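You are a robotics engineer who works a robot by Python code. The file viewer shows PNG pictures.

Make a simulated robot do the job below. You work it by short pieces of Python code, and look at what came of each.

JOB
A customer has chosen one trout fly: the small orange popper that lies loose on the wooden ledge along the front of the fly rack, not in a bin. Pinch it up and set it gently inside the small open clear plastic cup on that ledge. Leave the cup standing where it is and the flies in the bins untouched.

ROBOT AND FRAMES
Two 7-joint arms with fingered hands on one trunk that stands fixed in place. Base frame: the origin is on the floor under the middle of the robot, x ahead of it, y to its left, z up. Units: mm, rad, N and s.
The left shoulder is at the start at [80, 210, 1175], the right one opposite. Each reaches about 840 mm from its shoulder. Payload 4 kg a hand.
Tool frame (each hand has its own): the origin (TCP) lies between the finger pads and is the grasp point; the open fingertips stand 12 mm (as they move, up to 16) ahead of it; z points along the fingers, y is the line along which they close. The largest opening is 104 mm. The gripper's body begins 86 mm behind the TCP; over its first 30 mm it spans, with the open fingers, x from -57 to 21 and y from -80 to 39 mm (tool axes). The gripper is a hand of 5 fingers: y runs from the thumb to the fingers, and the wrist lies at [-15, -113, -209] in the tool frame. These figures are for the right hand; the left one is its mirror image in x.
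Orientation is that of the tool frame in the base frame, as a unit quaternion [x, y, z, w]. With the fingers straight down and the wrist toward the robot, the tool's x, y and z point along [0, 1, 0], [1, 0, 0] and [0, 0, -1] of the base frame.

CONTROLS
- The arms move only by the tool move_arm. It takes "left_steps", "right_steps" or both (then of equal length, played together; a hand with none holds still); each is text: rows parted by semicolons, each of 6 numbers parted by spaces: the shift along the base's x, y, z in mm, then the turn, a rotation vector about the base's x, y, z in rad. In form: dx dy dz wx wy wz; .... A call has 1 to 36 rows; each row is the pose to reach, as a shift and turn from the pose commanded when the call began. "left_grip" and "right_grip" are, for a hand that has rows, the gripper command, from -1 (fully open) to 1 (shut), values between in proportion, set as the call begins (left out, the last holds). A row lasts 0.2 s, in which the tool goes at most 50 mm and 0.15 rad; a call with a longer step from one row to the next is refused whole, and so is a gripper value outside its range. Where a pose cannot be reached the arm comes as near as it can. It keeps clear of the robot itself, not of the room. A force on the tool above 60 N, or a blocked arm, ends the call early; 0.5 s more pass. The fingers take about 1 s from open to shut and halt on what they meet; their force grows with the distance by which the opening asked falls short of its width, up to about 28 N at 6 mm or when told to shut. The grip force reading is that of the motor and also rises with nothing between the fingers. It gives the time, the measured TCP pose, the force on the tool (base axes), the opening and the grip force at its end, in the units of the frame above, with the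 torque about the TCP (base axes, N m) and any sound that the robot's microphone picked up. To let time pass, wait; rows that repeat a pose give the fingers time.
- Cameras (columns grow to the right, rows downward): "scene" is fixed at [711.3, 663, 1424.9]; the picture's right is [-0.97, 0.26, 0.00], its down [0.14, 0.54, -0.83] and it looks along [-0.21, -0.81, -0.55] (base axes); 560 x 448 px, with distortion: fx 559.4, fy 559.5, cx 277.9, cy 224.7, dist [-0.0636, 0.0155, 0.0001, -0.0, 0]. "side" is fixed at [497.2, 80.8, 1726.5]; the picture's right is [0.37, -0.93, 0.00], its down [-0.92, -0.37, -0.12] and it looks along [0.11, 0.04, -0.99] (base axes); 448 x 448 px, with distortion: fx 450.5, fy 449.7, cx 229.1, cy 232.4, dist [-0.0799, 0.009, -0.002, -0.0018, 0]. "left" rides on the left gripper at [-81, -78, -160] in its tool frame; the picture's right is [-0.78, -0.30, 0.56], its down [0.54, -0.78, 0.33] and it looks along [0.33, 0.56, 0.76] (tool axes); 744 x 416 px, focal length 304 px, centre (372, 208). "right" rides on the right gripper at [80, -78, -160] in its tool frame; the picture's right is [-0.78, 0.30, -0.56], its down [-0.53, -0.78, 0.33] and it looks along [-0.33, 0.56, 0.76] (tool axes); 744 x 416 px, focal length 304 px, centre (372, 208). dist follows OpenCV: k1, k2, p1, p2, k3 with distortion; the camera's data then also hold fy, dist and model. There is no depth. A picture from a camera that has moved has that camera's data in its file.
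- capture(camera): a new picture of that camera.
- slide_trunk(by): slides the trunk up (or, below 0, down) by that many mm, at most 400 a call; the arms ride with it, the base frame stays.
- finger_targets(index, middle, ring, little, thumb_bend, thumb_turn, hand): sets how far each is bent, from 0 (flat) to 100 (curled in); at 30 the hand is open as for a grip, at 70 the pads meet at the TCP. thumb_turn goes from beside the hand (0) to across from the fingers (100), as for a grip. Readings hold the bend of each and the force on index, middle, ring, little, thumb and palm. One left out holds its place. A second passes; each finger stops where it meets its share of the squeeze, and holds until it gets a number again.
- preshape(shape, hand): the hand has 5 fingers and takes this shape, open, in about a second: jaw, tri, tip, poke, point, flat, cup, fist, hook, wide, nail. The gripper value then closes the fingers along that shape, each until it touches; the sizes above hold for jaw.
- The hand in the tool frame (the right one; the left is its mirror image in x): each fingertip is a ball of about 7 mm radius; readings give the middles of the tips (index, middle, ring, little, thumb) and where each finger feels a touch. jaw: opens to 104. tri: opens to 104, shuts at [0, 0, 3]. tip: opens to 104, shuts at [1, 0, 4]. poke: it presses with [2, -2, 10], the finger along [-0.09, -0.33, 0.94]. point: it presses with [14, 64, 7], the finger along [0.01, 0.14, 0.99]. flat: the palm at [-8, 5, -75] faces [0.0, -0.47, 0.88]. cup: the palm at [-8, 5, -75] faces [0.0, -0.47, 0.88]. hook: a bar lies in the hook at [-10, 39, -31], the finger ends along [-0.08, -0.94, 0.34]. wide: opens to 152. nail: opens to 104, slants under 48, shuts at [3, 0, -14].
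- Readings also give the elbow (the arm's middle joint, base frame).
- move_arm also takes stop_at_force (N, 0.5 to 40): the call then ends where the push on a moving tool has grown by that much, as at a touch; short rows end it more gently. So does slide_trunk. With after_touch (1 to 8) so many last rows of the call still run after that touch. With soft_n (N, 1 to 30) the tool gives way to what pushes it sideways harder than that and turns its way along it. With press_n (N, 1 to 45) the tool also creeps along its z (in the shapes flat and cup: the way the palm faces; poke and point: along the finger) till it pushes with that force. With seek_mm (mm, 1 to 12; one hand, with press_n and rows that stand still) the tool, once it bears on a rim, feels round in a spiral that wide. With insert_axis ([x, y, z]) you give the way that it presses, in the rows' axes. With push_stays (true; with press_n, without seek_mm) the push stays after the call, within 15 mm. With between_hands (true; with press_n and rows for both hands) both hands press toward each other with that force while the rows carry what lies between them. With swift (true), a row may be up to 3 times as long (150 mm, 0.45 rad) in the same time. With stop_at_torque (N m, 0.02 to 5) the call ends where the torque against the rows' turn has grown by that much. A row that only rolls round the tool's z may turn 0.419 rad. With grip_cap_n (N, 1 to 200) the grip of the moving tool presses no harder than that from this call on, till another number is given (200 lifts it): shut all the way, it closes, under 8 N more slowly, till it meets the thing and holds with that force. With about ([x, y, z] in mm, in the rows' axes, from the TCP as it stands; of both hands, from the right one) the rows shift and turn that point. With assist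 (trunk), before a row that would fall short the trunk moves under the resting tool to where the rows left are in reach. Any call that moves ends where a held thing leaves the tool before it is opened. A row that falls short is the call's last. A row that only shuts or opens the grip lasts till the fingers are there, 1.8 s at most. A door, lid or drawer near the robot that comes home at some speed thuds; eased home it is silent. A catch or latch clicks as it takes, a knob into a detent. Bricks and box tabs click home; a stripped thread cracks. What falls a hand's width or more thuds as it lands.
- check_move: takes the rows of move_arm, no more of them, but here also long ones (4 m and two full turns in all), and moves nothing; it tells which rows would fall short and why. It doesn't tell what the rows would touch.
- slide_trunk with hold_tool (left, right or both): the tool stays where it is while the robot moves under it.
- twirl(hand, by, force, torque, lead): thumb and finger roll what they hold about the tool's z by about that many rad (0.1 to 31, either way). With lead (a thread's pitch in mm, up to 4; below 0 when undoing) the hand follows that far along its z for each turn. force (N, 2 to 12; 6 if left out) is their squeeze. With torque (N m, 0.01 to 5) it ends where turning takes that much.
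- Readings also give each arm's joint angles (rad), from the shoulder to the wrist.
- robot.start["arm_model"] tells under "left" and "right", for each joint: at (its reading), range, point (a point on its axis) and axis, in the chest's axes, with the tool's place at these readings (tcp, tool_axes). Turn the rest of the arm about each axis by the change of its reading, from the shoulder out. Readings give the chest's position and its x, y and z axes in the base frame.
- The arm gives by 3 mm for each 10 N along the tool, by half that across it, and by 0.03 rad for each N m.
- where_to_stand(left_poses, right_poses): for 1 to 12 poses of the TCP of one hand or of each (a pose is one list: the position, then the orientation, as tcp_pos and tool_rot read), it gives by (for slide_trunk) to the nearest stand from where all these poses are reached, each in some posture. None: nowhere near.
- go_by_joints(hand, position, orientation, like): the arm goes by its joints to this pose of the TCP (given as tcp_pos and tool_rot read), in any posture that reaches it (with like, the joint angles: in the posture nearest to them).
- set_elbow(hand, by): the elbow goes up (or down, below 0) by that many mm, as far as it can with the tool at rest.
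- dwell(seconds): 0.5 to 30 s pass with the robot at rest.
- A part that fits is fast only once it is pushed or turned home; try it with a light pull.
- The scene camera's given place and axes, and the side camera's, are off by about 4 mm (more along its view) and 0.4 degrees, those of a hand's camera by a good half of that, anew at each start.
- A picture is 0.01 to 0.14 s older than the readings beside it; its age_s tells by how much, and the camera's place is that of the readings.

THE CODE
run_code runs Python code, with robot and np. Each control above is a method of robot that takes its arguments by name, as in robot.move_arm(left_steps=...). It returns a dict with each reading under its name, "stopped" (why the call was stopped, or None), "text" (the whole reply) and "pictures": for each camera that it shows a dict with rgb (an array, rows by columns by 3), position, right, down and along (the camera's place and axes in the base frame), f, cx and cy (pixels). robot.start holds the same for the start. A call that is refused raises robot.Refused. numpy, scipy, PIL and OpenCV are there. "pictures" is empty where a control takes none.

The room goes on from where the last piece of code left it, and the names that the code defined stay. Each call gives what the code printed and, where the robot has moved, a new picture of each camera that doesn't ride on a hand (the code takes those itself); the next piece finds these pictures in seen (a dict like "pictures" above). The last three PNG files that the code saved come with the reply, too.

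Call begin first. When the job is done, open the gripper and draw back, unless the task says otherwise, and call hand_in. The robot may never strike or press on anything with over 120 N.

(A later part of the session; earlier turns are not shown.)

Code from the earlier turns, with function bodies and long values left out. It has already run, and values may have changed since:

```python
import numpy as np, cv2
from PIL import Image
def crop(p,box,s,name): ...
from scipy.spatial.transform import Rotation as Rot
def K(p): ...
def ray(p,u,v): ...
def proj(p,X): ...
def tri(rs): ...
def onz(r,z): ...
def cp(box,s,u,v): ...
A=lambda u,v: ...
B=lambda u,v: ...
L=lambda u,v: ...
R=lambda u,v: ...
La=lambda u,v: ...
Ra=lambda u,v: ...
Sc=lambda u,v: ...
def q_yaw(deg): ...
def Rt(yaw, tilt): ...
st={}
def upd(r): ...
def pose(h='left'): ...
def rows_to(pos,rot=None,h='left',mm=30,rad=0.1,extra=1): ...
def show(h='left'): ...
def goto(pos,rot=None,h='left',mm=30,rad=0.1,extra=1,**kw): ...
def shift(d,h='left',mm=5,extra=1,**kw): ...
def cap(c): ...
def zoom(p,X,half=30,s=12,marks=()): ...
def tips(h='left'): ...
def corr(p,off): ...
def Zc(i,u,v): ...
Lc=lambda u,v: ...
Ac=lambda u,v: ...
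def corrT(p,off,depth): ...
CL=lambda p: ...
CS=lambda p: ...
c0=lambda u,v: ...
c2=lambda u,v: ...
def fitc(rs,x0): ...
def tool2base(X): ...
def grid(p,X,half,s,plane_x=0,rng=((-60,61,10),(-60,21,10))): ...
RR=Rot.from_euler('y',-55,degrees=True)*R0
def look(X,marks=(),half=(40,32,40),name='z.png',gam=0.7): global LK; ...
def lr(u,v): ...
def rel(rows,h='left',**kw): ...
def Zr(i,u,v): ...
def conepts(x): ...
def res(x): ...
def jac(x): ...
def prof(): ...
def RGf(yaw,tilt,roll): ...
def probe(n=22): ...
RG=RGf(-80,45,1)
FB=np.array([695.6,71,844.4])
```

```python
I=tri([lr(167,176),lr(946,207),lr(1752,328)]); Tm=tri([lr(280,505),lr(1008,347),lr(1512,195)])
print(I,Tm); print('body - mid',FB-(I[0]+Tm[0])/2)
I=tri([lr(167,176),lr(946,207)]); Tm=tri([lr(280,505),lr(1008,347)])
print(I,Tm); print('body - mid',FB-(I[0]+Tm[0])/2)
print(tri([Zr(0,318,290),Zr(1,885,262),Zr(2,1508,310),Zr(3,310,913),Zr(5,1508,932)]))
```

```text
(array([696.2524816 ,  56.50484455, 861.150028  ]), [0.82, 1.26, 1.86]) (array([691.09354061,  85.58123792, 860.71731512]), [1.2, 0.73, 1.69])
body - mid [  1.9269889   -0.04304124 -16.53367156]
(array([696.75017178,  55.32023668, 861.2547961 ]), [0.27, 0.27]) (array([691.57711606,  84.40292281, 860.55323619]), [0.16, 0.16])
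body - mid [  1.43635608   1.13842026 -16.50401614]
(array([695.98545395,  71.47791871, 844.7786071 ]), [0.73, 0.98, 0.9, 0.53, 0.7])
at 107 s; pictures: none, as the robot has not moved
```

```python
rel([[1.4,0.7,-2],[1.4,0.7,-5],[1.4,0.7,-9],[1.4,0.7,-9]],stop_at_force=3); print(pose()[0],st['stopped'])
rel([[0,0,-0.6*(i+1)] for i in range(14)],stop_at_force=1.5); show(); print(tips()[[0,4]])
ps=look(FB+[0,0,3],[],half=(40,32,32))
```

```text
[693.2  68.9 852.5] None
{'tcp_pos': [694.9, 68.7, 847.5], 'tool_rot': [0.92, 0.086, 0.382, -0.026], 'force': [0.0, -0.1, 1.5], 'mean force': [-0.01, 0.19, 0.03], 'torque': [0.03, 0.03, 0.02], 'gripper_width': 16.6, 'grasp_force': 0.0, 'shape': 'tip', 'bend': [63.0, 93.0, 95.0, 96.0, 64.0, 100.0], 'finger forces': [0.0, 0.0, 0.0, 0.1, 1.7, 0.0], 'fingertips': [[0.5, 14.9, 4.4], [7.6, -3.6, -47.1], [25.0, -7.1, -55.4], [35.7, -7.7, -62.5], [0.7, -15.8, 3.1]], 'joint angles': [0.442, 1.094, -1.105, 1.246, 0.991, -0.82, -1.056], 'elbow': [308.6, 337.7, 925.5], 'touch': [None, None, None, None, [-2.5, -19.8, 11.9]]} stopped stopped in row 14 (left hand): the force on the tool changed by as much as was asked; the commanded pose now lies on the row's line, as far along as the tool got chest [2.7, 0.2, 1068.9]
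[[700.9712186   54.60900683 845.00917357]
 [694.73671546  84.6936977  845.52137114]]
at 111 s; pictures: scene, side, z.png
```

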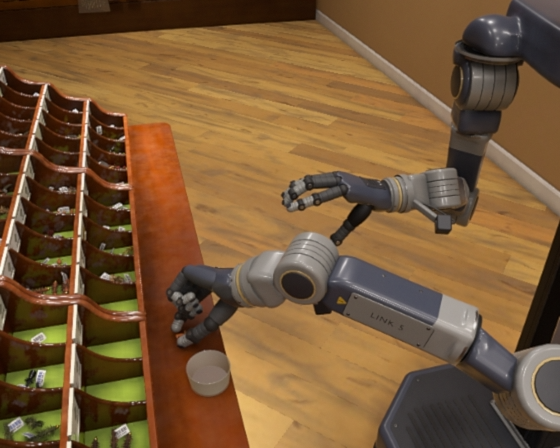

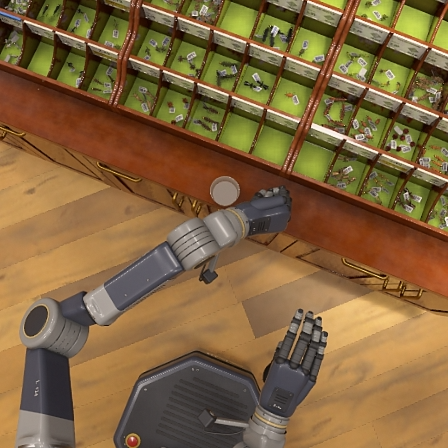

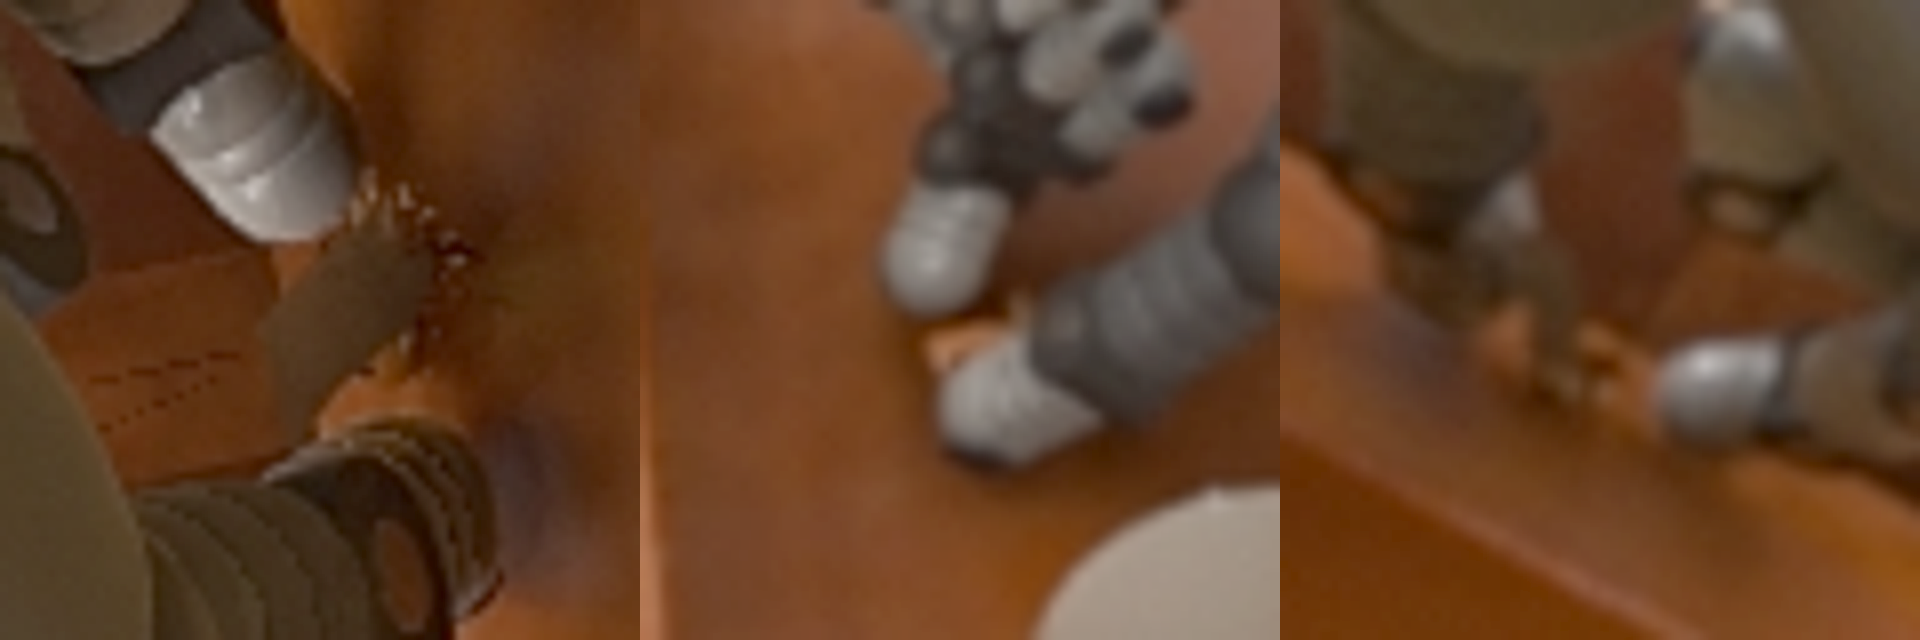

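```python
I=tri([lr(281,163),lr(933,267),lr(1713,388)]); Tm=tri([lr(405,512),lr(992,407),lr(1470,255)])
print(I,Tm); d=FB-(I[0]+Tm[0])/2; print('body - mid',d)
dx=float(np.clip(d[0]-0.3,-1.2,1.2)); dy=float(np.clip(d[1],-1.2,1.2))
rel([[0,0,0.5],[dx,dy,0.5],[dx,dy,0.2],[dx,dy,0.2]]); print(st['left_finger forces'],st['left_force'])
st['left_touch']=None
r=rel([[0,0,0]]*10,left_grip=1,grip_cap_n=1.5); show()
ps=look(FB+[0,0,3],[],half=(40,32,32))
```

```text
(array([698.40881507,  56.89256302, 846.98319108]), [0.7, 0.61, 1.16]) (array([693.60656122,  86.73449136, 846.60810535]), [0.59, 0.64, 0.76])
body - mid [-0.40768814 -0.81352719 -2.39564821]
[0.0, 0.0, 0.0, 0.0, 1.5, 0.0] [0.9, 0.2, 0.3]
{'tcp_pos': [693.1, 67.2, 846.4], 'tool_rot': [0.92, 0.088, 0.381, -0.025], 'force': [-0.5, -1.0, 2.7], 'mean force': [0.1, -0.4, 1.99], 'torque': [-0.05, -0.01, -0.01], 'gripper_width': 4.7, 'grasp_force': 1.4, 'shape': 'tip', 'bend': [67.0, 94.0, 96.0, 98.0, 66.0, 100.0], 'finger forces': [3.5, 0.1, 0.1, 0.0, 1.4, 0.0], 'fingertips': [[-1.6, 8.8, 4.6], [8.1, -3.2, -48.7], [25.3, -6.3, -56.7], [36.8, -7.8, -64.1], [0.0, -11.7, 3.6]], 'joint angles': [0.442, 1.094, -1.107, 1.25, 0.99, -0.82, -1.054], 'elbow': [311.2, 336.4, 923.3], 'touch': [[-3.6, 7.7, 9.0], None, None, None, [-0.9, -6.3, 2.7]]} stopped None chest [2.5, 0.1, 1068.9]
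at 114 s; pictures: scene, side, z.png
```

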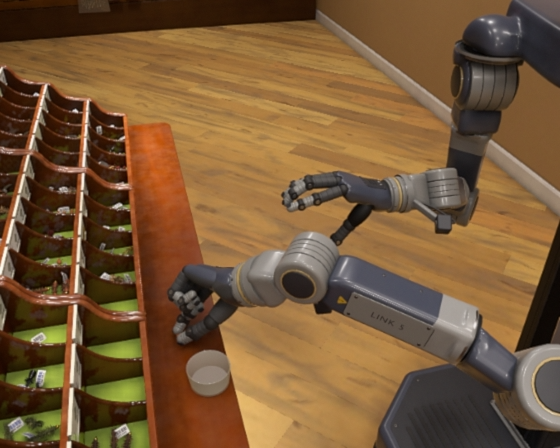

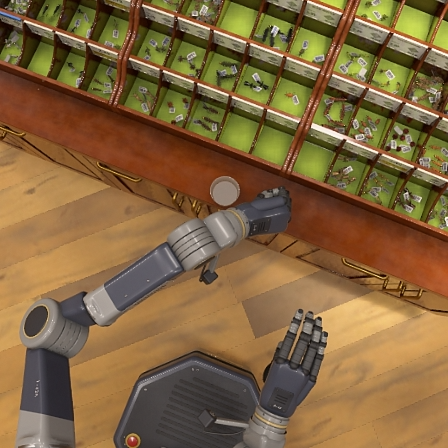

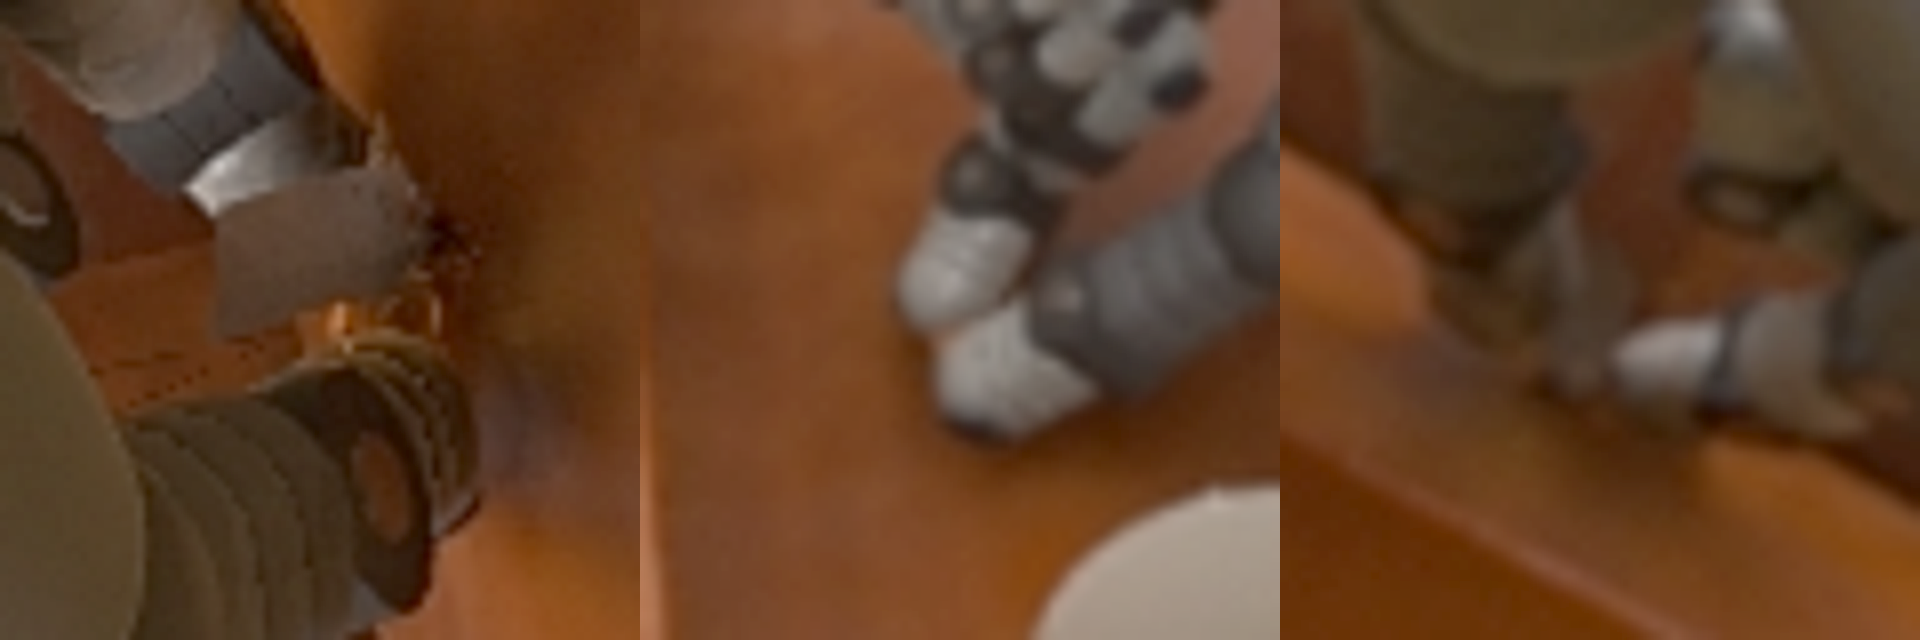

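```python
st['left_touch']=None
r=rel([[0,0,z] for z in (0.5,1,1.5,2.2,3,4,5,6,6,6)]); show()
ps=look(pose()[0]+[2,0,-3],[],half=(40,32,32))
```

```text
{'tcp_pos': [693.1, 68.8, 850.7], 'tool_rot': [0.92, 0.086, 0.381, -0.026], 'force': [-0.7, -0.3, 0.5], 'mean force': [0.18, 0.02, 0.04], 'torque': [0.01, 0.0, 0.0], 'gripper_width': 4.8, 'grasp_force': 1.6, 'shape': 'tip', 'bend': [67.0, 94.0, 96.0, 98.0, 66.0, 100.0], 'finger forces': [1.6, 0.0, 0.0, 0.0, 1.6, 0.0], 'fingertips': [[-1.6, 8.8, 4.6], [8.1, -3.2, -48.7], [25.3, -6.3, -56.7], [36.8, -7.8, -64.1], [0.0, -11.7, 3.6]], 'joint angles': [0.443, 1.101, -1.101, 1.257, 0.988, -0.833, -1.045], 'elbow': [311.1, 339.1, 925.8], 'touch': [[-2.3, 2.5, 3.4], None, None, None, [-2.7, -5.8, 3.2]]} stopped None chest [2.8, 0.2, 1068.9]
at 117 s; pictures: scene, side, z.png
```

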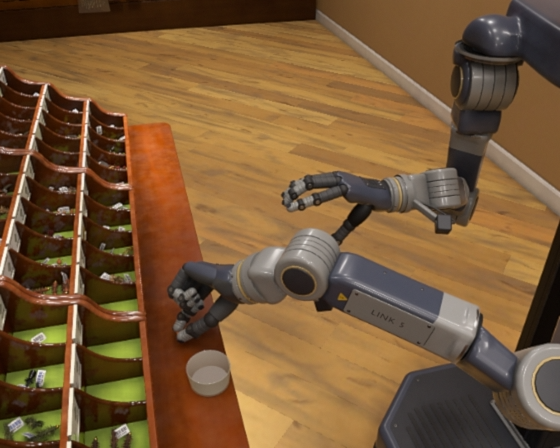

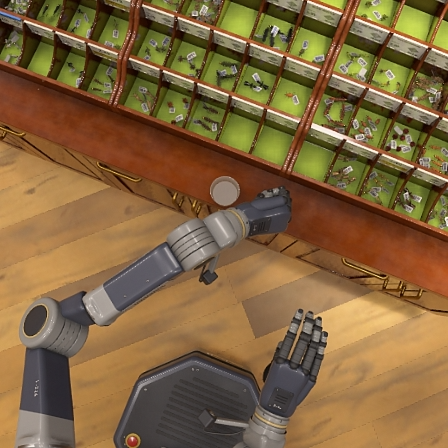

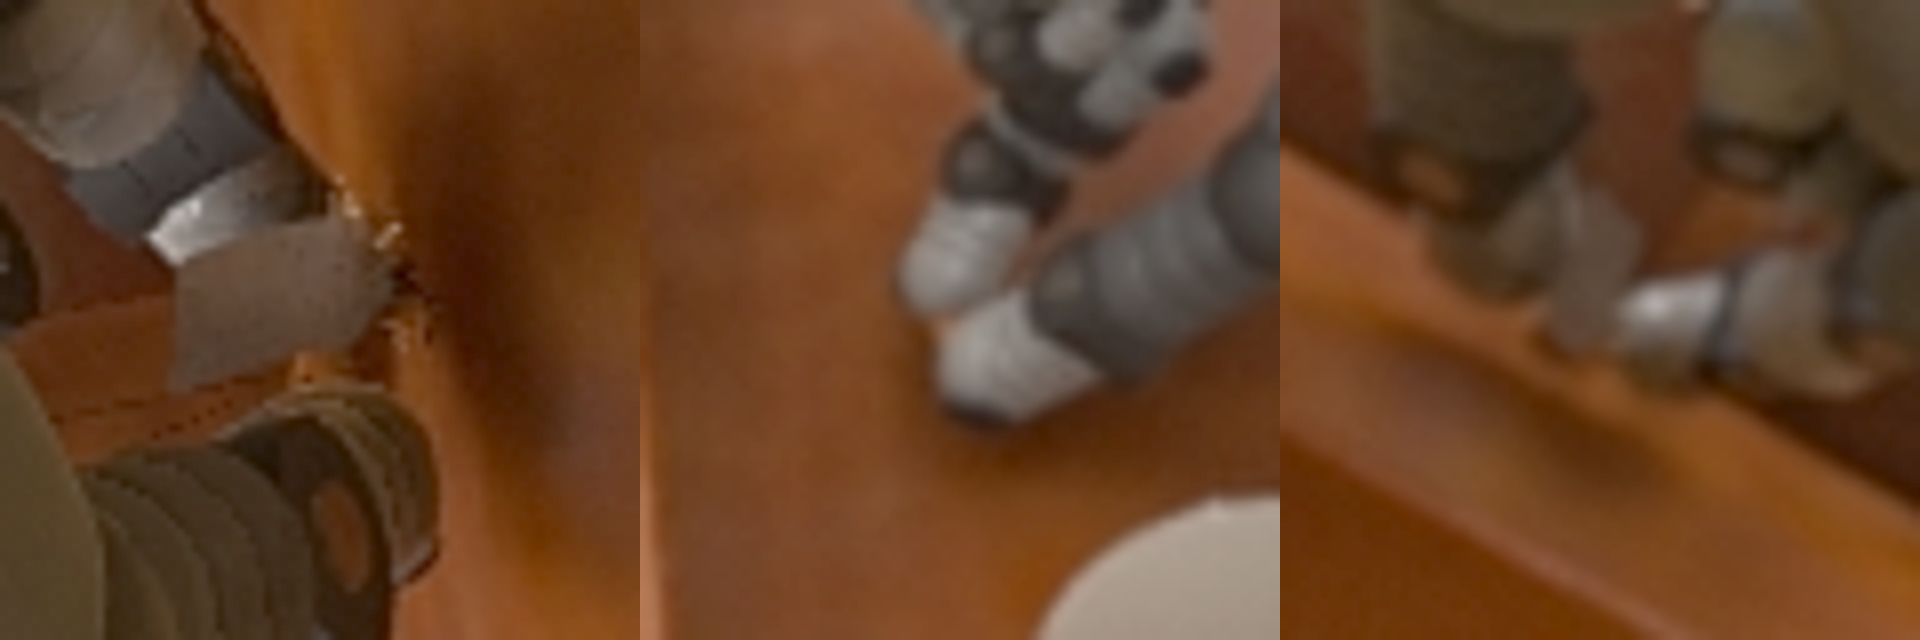

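```python
def brief():
    print(pose()[0],'w',st['left_gripper_width'],st['left_finger forces'],st.get('left_touch'),st['left_fingertips'][0],st['left_fingertips'][4],'F',st['left_force'],st['stopped'])
goto([680,70,862],None,mm=4,extra=1); brief()
RP=RGf(-82,14,0)
if st['stopped'] is None:
    goto([678,72,866],RP,mm=4,rad=0.05,extra=3); brief()
ps=look(pose()[0]+[0,0,-3],[],half=(40,32,32))
```

```text
[680.9  69.  862.5] w 4.8 [1.6, 0.1, 0.0, 0.0, 1.7, 0.0] [[-2.1, 3.1, 3.1], None, None, None, [-2.0, -5.8, 3.1]] [-1.6, 8.8, 4.6] [0.0, -11.7, 3.6] F [-0.4, -0.7, 0.3] None
[677.9  72.2 866.4] w 3.8 [1.4, 0.0, 0.0, 0.0, 1.5, 0.0] [[-2.4, 3.0, 4.2], None, None, None, [-2.2, -6.5, 2.6]] [-1.3, 8.9, 4.3] [0.0, -11.7, 3.6] F [0.6, -0.2, 0.7] None
at 121 s; pictures: scene, side, z.png
```

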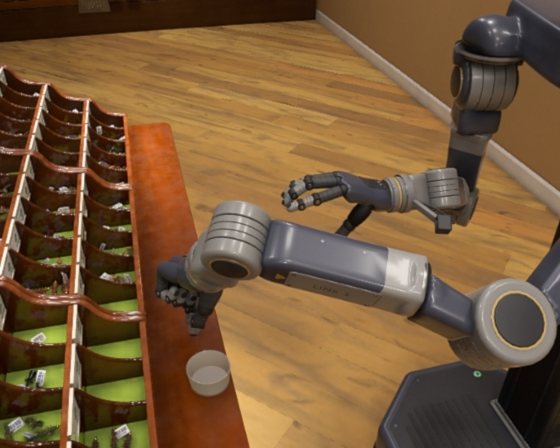

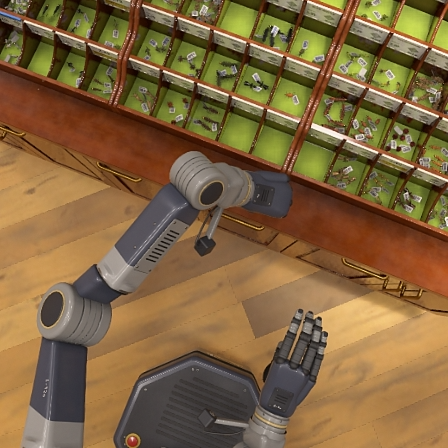

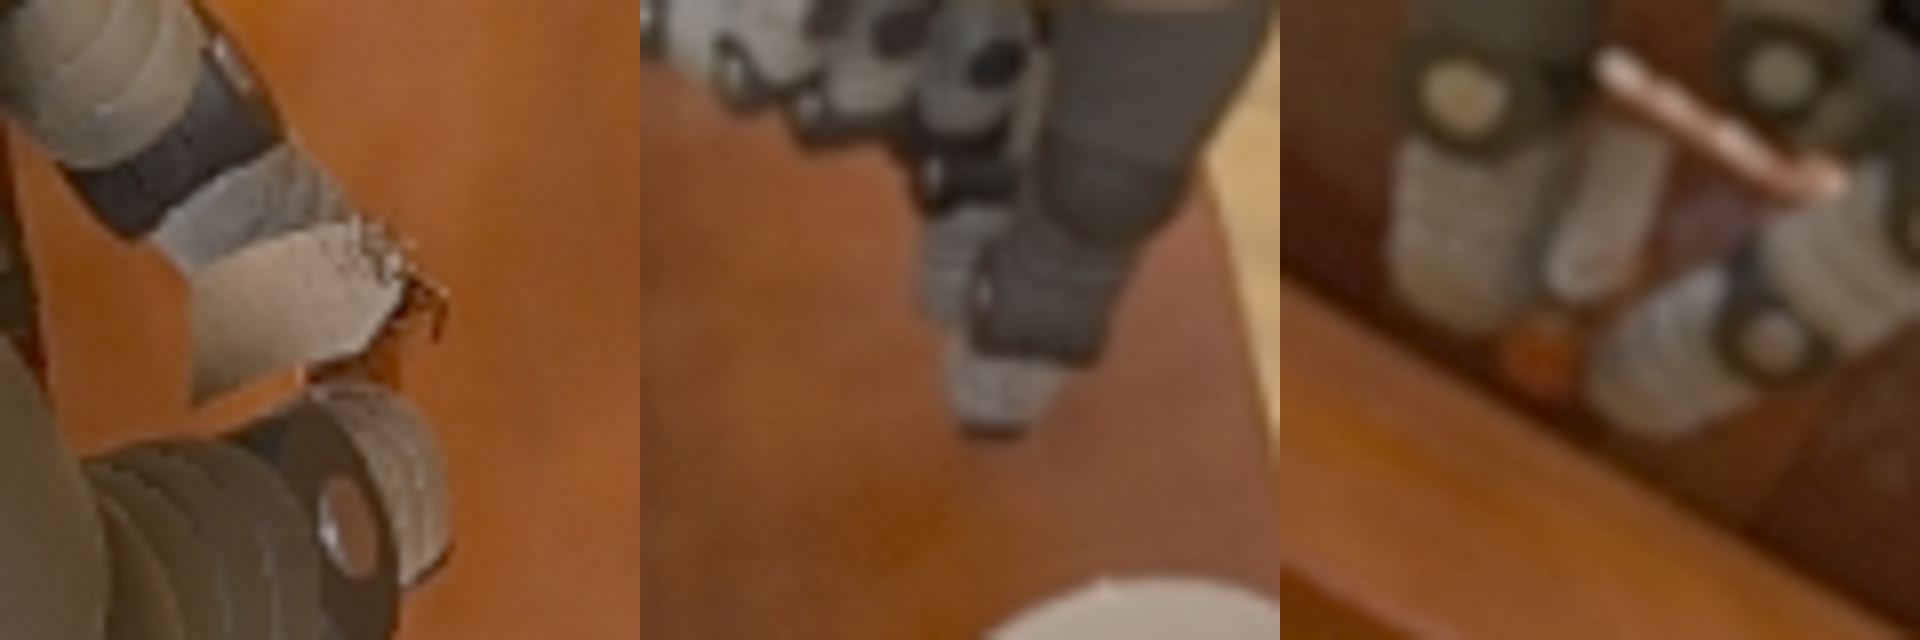

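```python
goto([676,76,888],RP,mm=6,extra=1); brief()
if st['stopped'] is None:
    goto([670,155.4,888],RP,mm=10,extra=2); brief()
goto([515,25,915],RR,'right',mm=20,extra=2); brief()
CC=np.array([667.1,157.6,865.8])
t=np.linspace(0,2*np.pi,16,endpoint=False); rimpts=CC+28.6*np.stack([np.cos(t),np.sin(t),0*t],1)
ps=look(CC+[0,0,8],list(rimpts),half=(80,40,53))
```

```text
[676.8  76.6 888.8] w 3.8 [1.4, 0.0, 0.1, 0.0, 1.5, 0.1] [[-2.3, 3.2, 4.2], None, None, None, [-2.2, -6.3, 3.0]] [-1.3, 8.9, 4.3] [0.0, -11.7, 3.6] F [-0.2, 0.6, -0.4] None
[668.3 157.3 887.7] w 3.8 [1.3, 0.1, 0.0, 0.0, 1.4, 0.0] [[-2.7, 3.2, 3.8], None, None, None, [-1.4, -5.7, 2.9]] [-1.3, 8.9, 4.3] [0.0, -11.7, 3.6] F [-0.1, 0.1, -0.5] None
[668.4 157.4 887.7] w 4.3 [1.8, 0.0, 0.1, 0.0, 1.7, 0.0] [[-2.6, 2.5, 2.9], None, None, None, [-0.6, -5.7, 2.2]] [-1.3, 8.9, 4.3] [1.6, -12.4, 3.3] F [-0.4, 0.0, 0.0] None
at 126 s; pictures: scene, side, z.png
```

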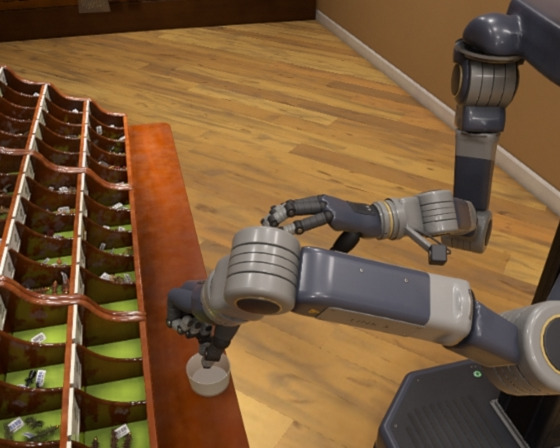

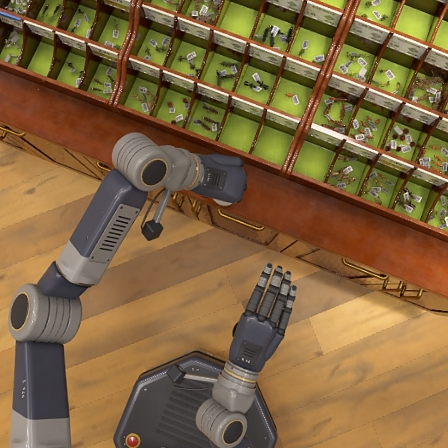

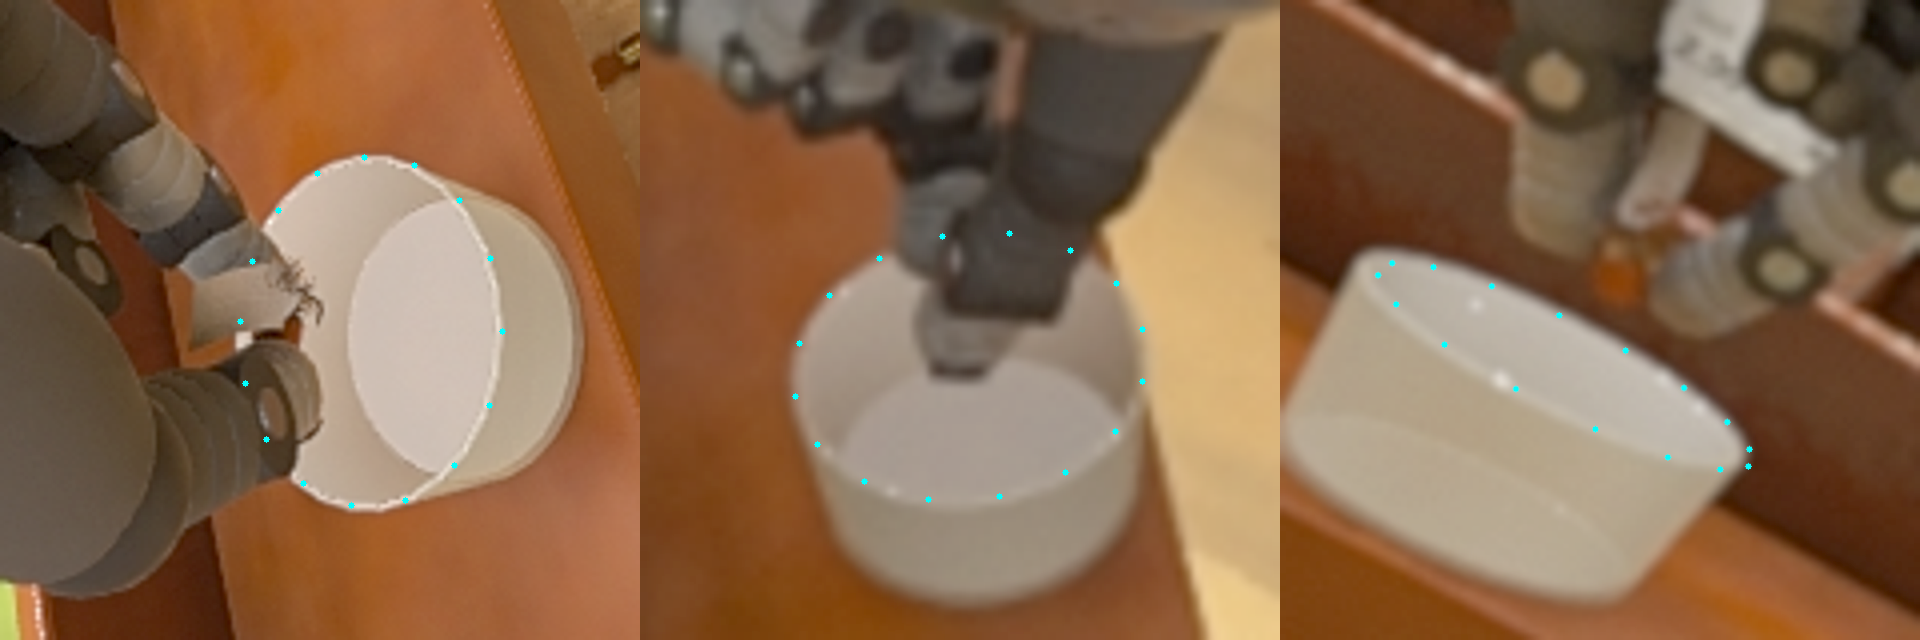

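```python
fw=Rot.from_euler('z',8,degrees=True).apply([1,0,0]); lf=Rot.from_euler('z',8,degrees=True).apply([0,1,0])
def rect(p,O,s=12,W=45,zr=(-35,45),gam=0.6):
    ys=np.arange(-W,W,1/s); zs_=np.arange(zr[1],zr[0],-1/s)
    Y,Zz=np.meshgrid(ys,zs_); pts=O-Y.ravel()[:,None]*lf+Zz.ravel()[:,None]*np.array([0,0,1.])-p['position']
    u=p['cx']+p['f']*(pts@p['right'])/(pts@p['along']); v=p['cy']+p['f']*(pts@p['down'])/(pts@p['along'])
    a=cv2.remap(p['rgb'],u.reshape(Y.shape).astype(np.float32),v.reshape(Y.shape).astype(np.float32),cv2.INTER_CUBIC)
    a=(255*(a/255.)**gam).astype(np.uint8)
    for y in range(-40,41,10):
        for z in range(-30,41,10): cv2.drawMarker(a,((y+W)*s,(zr[1]-z)*s),(0,255,0),cv2.MARKER_CROSS,8,1)
        cv2.putText(a,str(y),((y+W)*s,a.shape[0]-5),0,0.5,(255,255,0),1)
    for z in range(-30,41,10): cv2.putText(a,str(z),(2,(zr[1]-z)*s),0,0.5,(255,255,0),1)
    return a
Image.fromarray(rect(ps[2],CC)).save('z.png')
print(tri([lr(278,383),lr(965,322),lr(1563,208)]), tri([lr(232,278),lr(943,232),lr(1697,292)]))
```

```text
(array([667.51152749, 169.51566143, 887.29143272]), [1.62, 0.92, 2.32]) (array([669.62510833, 149.50532723, 887.35546564]), [2.11, 1.26, 1.99])
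at 126 s; pictures: z.png
```

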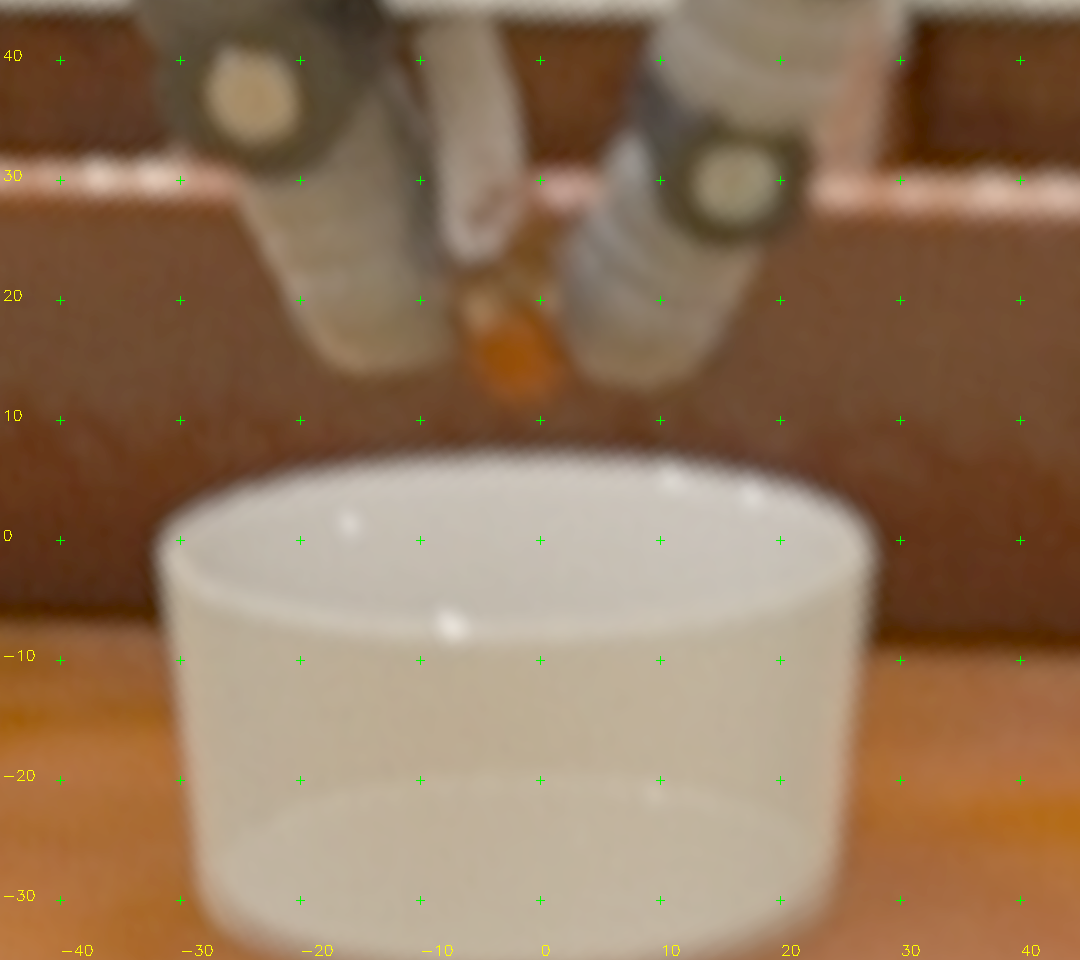

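```python
d=1.5*fw-0.5*lf
rel([[d[0],d[1],-z] for z in (2,6,10,14,18,21,24,26,26,26)],stop_at_force=2); brief()
ps=look(CC+[0,0,0],list(rimpts),half=(80,40,53))
Image.fromarray(rect(ps[2],CC)).save('r.png')
```

```text
[670.1 155.5 861.4] w 4.8 [1.9, 0.0, 0.0, 0.1, 1.9, 0.0] [[-1.9, 2.4, 3.4], None, None, None, [-1.1, -6.2, 2.7]] [-1.3, 8.9, 4.3] [0.2, -12.0, 3.9] F [0.5, -0.6, -1.4] None
at 129 s; pictures: scene, side, z.png, r.png
```

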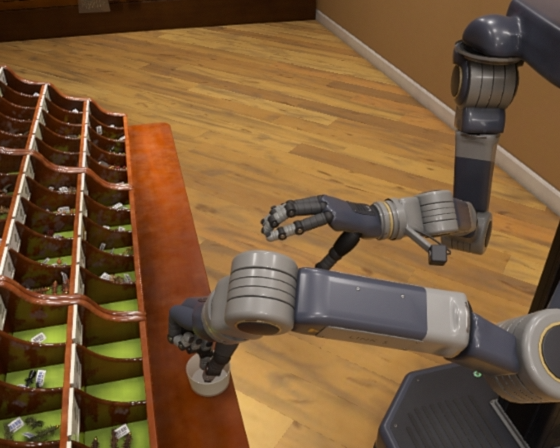

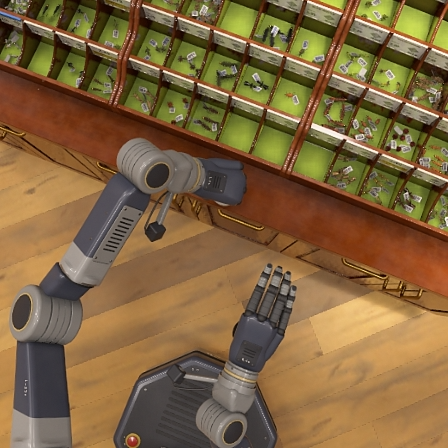

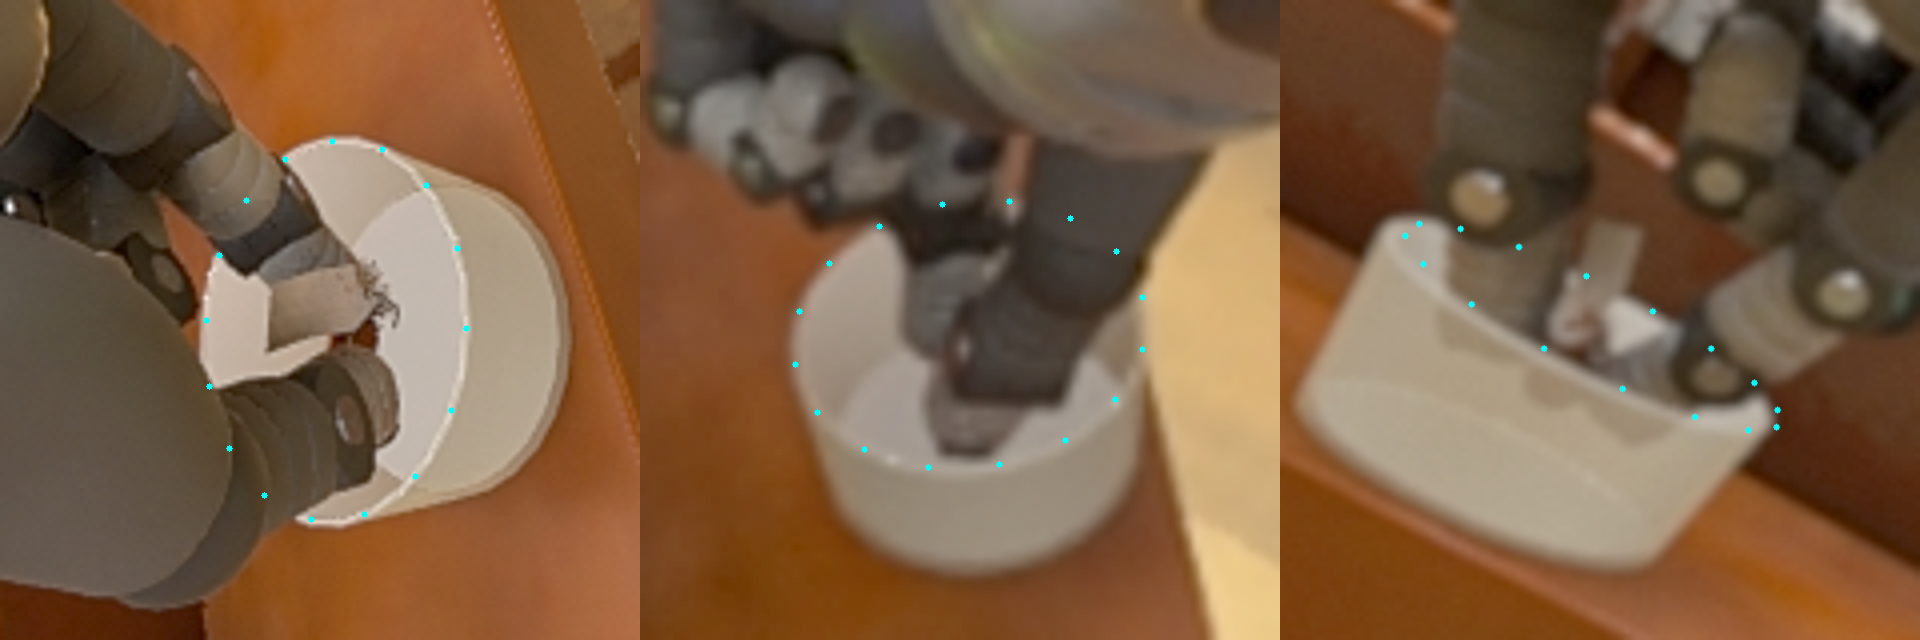

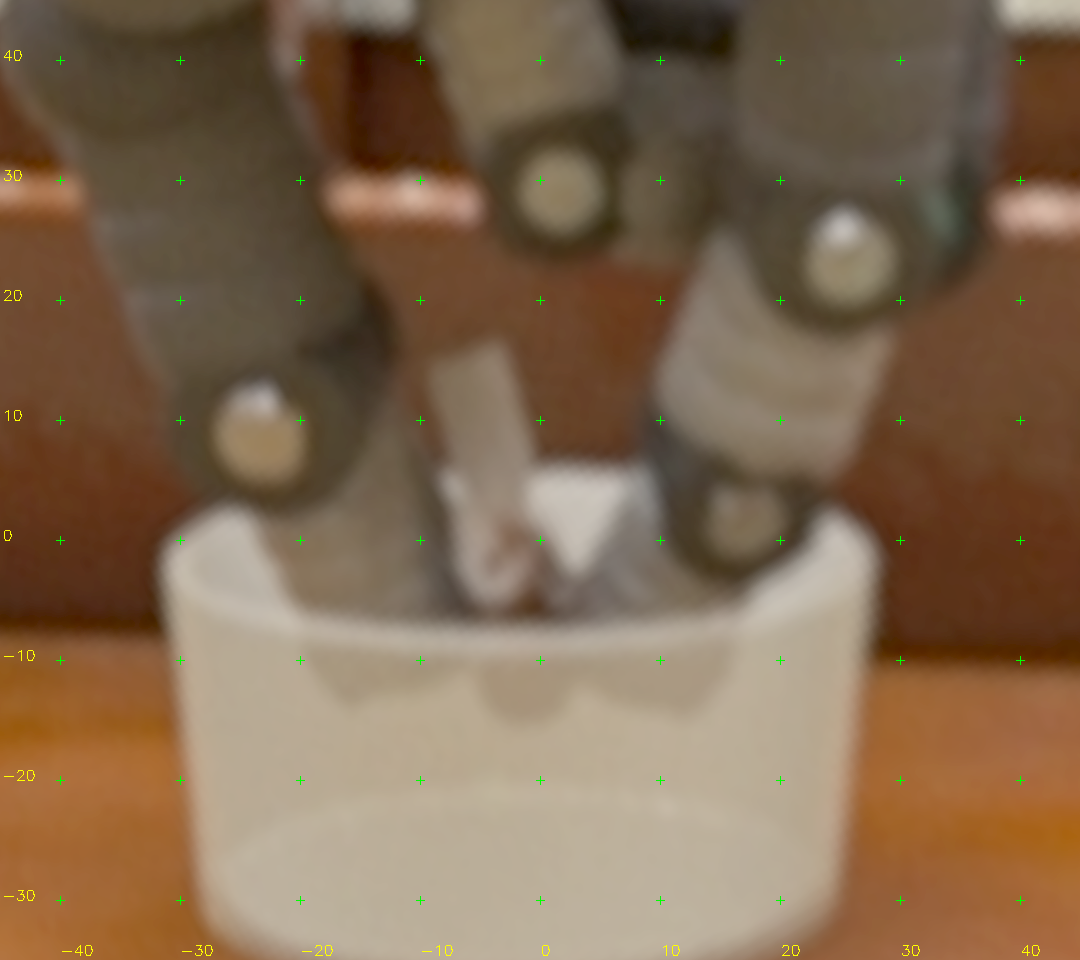

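```python
rel([[0,0,-z] for z in (1,2,3,4,5,6,6,6)],stop_at_force=1.5); brief(); print(st['left_mean force'])
ps=look(CC+[0,0,0],list(rimpts),half=(80,40,53))
Image.fromarray(rect(ps[2],CC)).save('r.png')
```

```text
[669.9 153.8 855.3] w 4.8 [1.9, 0.0, 0.1, 0.0, 1.8, 0.1] [[-1.7, 3.2, 4.2], None, None, None, [-1.0, -5.8, 3.2]] [-1.3, 8.9, 4.3] [0.2, -12.0, 3.9] F [-0.2, -0.1, 0.4] None
[-0.03, 0.12, 0.12]
at 130 s; pictures: scene, side, z.png, r.png
```

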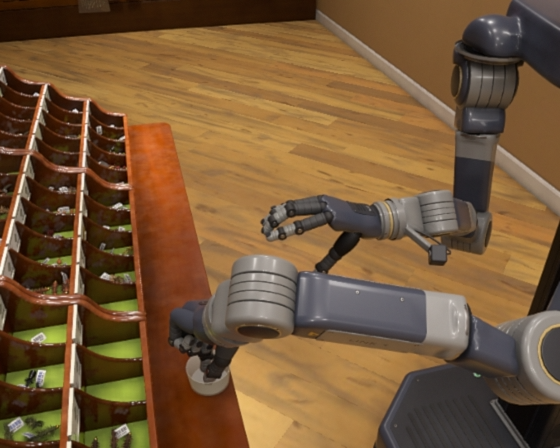

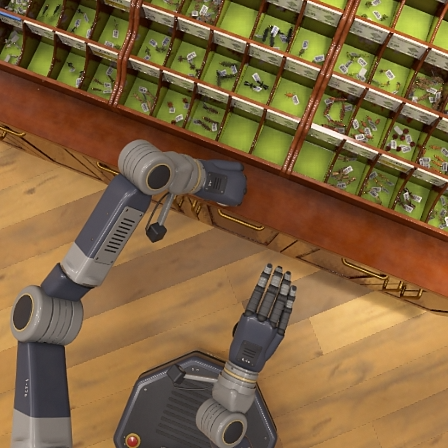

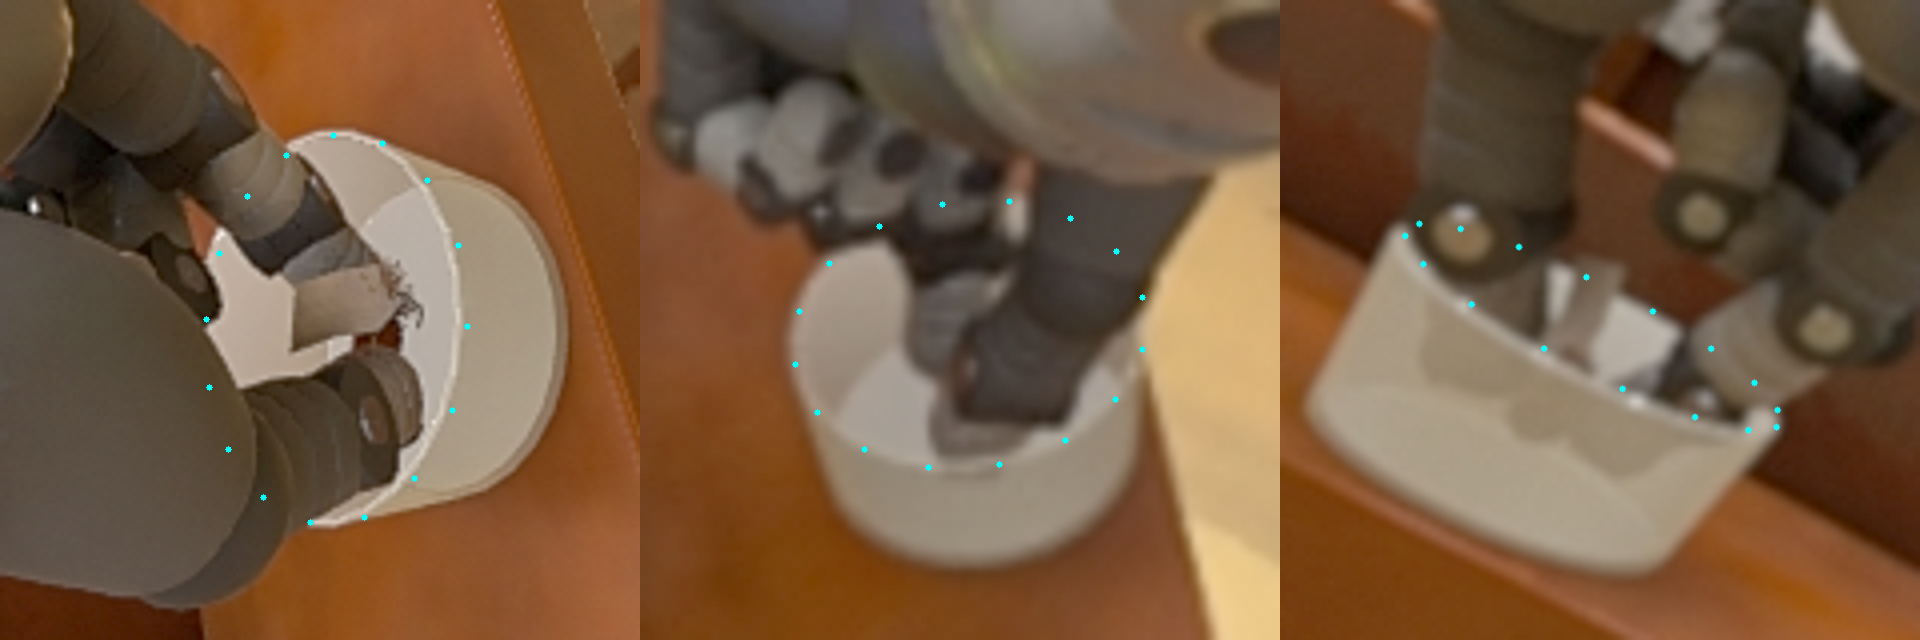

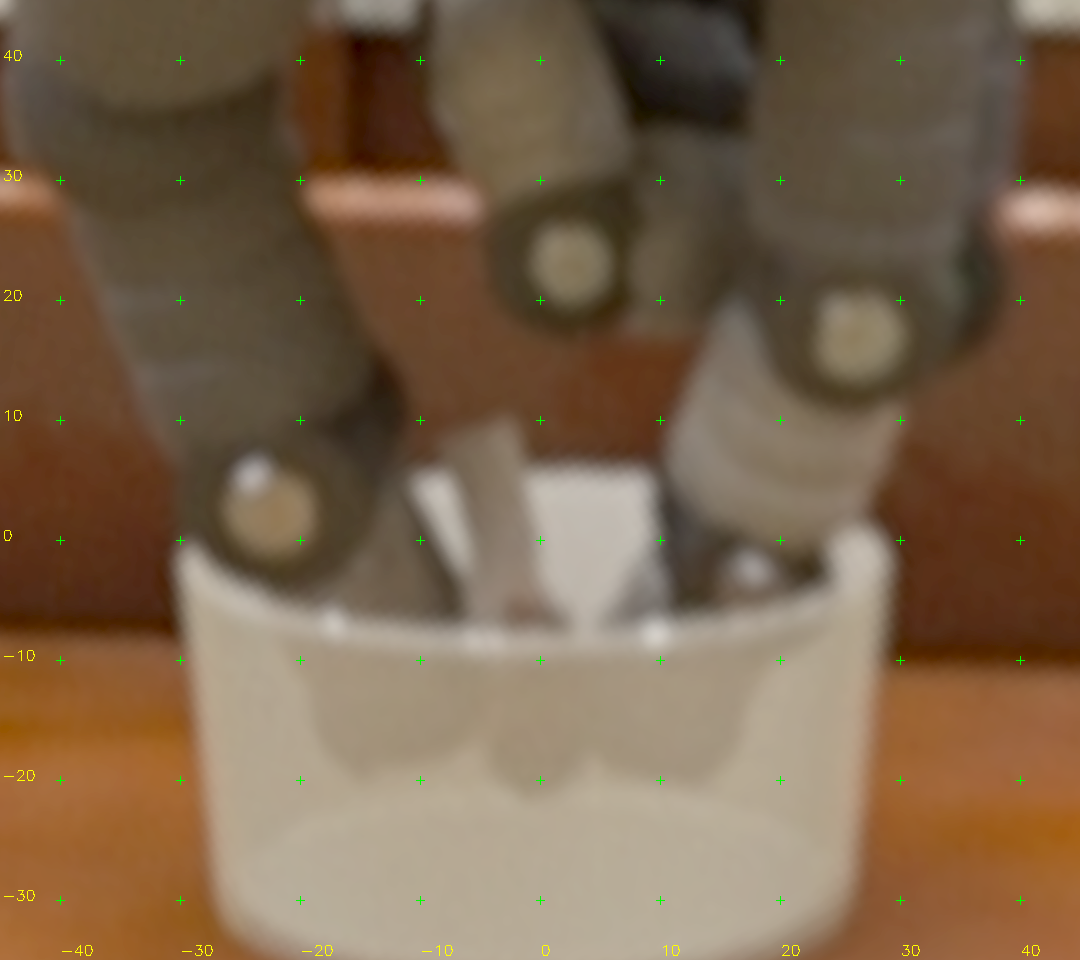

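```python
d=0.4*lf
rel([[d[0],d[1],z] for z in (1,2,3,3,3)]); brief()
st['left_touch']=None
r=rel([[0,0,0]]*5,left_grip=0.83); brief(); print(st['left_mean force'],[l for l in r['text'].split('\n') if 'sound' in l or 'heard' in l])
ps=look(CC+[0,0,-5],list(rimpts),half=(80,40,53))
Image.fromarray(rect(ps[2],CC)).save('r.png')
```

```text
[670.9 156.5 858.3] w 4.8 [1.9, 0.0, 0.0, 0.1, 1.9, 0.0] [[-1.5, 2.8, 3.9], None, None, None, [-1.1, -6.0, 2.6]] [-1.3, 8.9, 4.3] [0.2, -12.0, 3.9] F [-0.2, -0.3, -0.3] None
[670.8 156.5 858.3] w 11.0 [0.6, 0.0, 0.1, 0.0, 0.5, 0.0] [[-1.6, 25.6, -9.5], None, None, None, [-1.8, -24.2, -5.5]] [-1.2, 10.0, 5.2] [0.4, -11.9, 1.7] F [-0.7, -0.5, -0.2] None
[-0.05, 0.08, 0.2] []
at 134 s; pictures: scene, side, z.png, r.png
```

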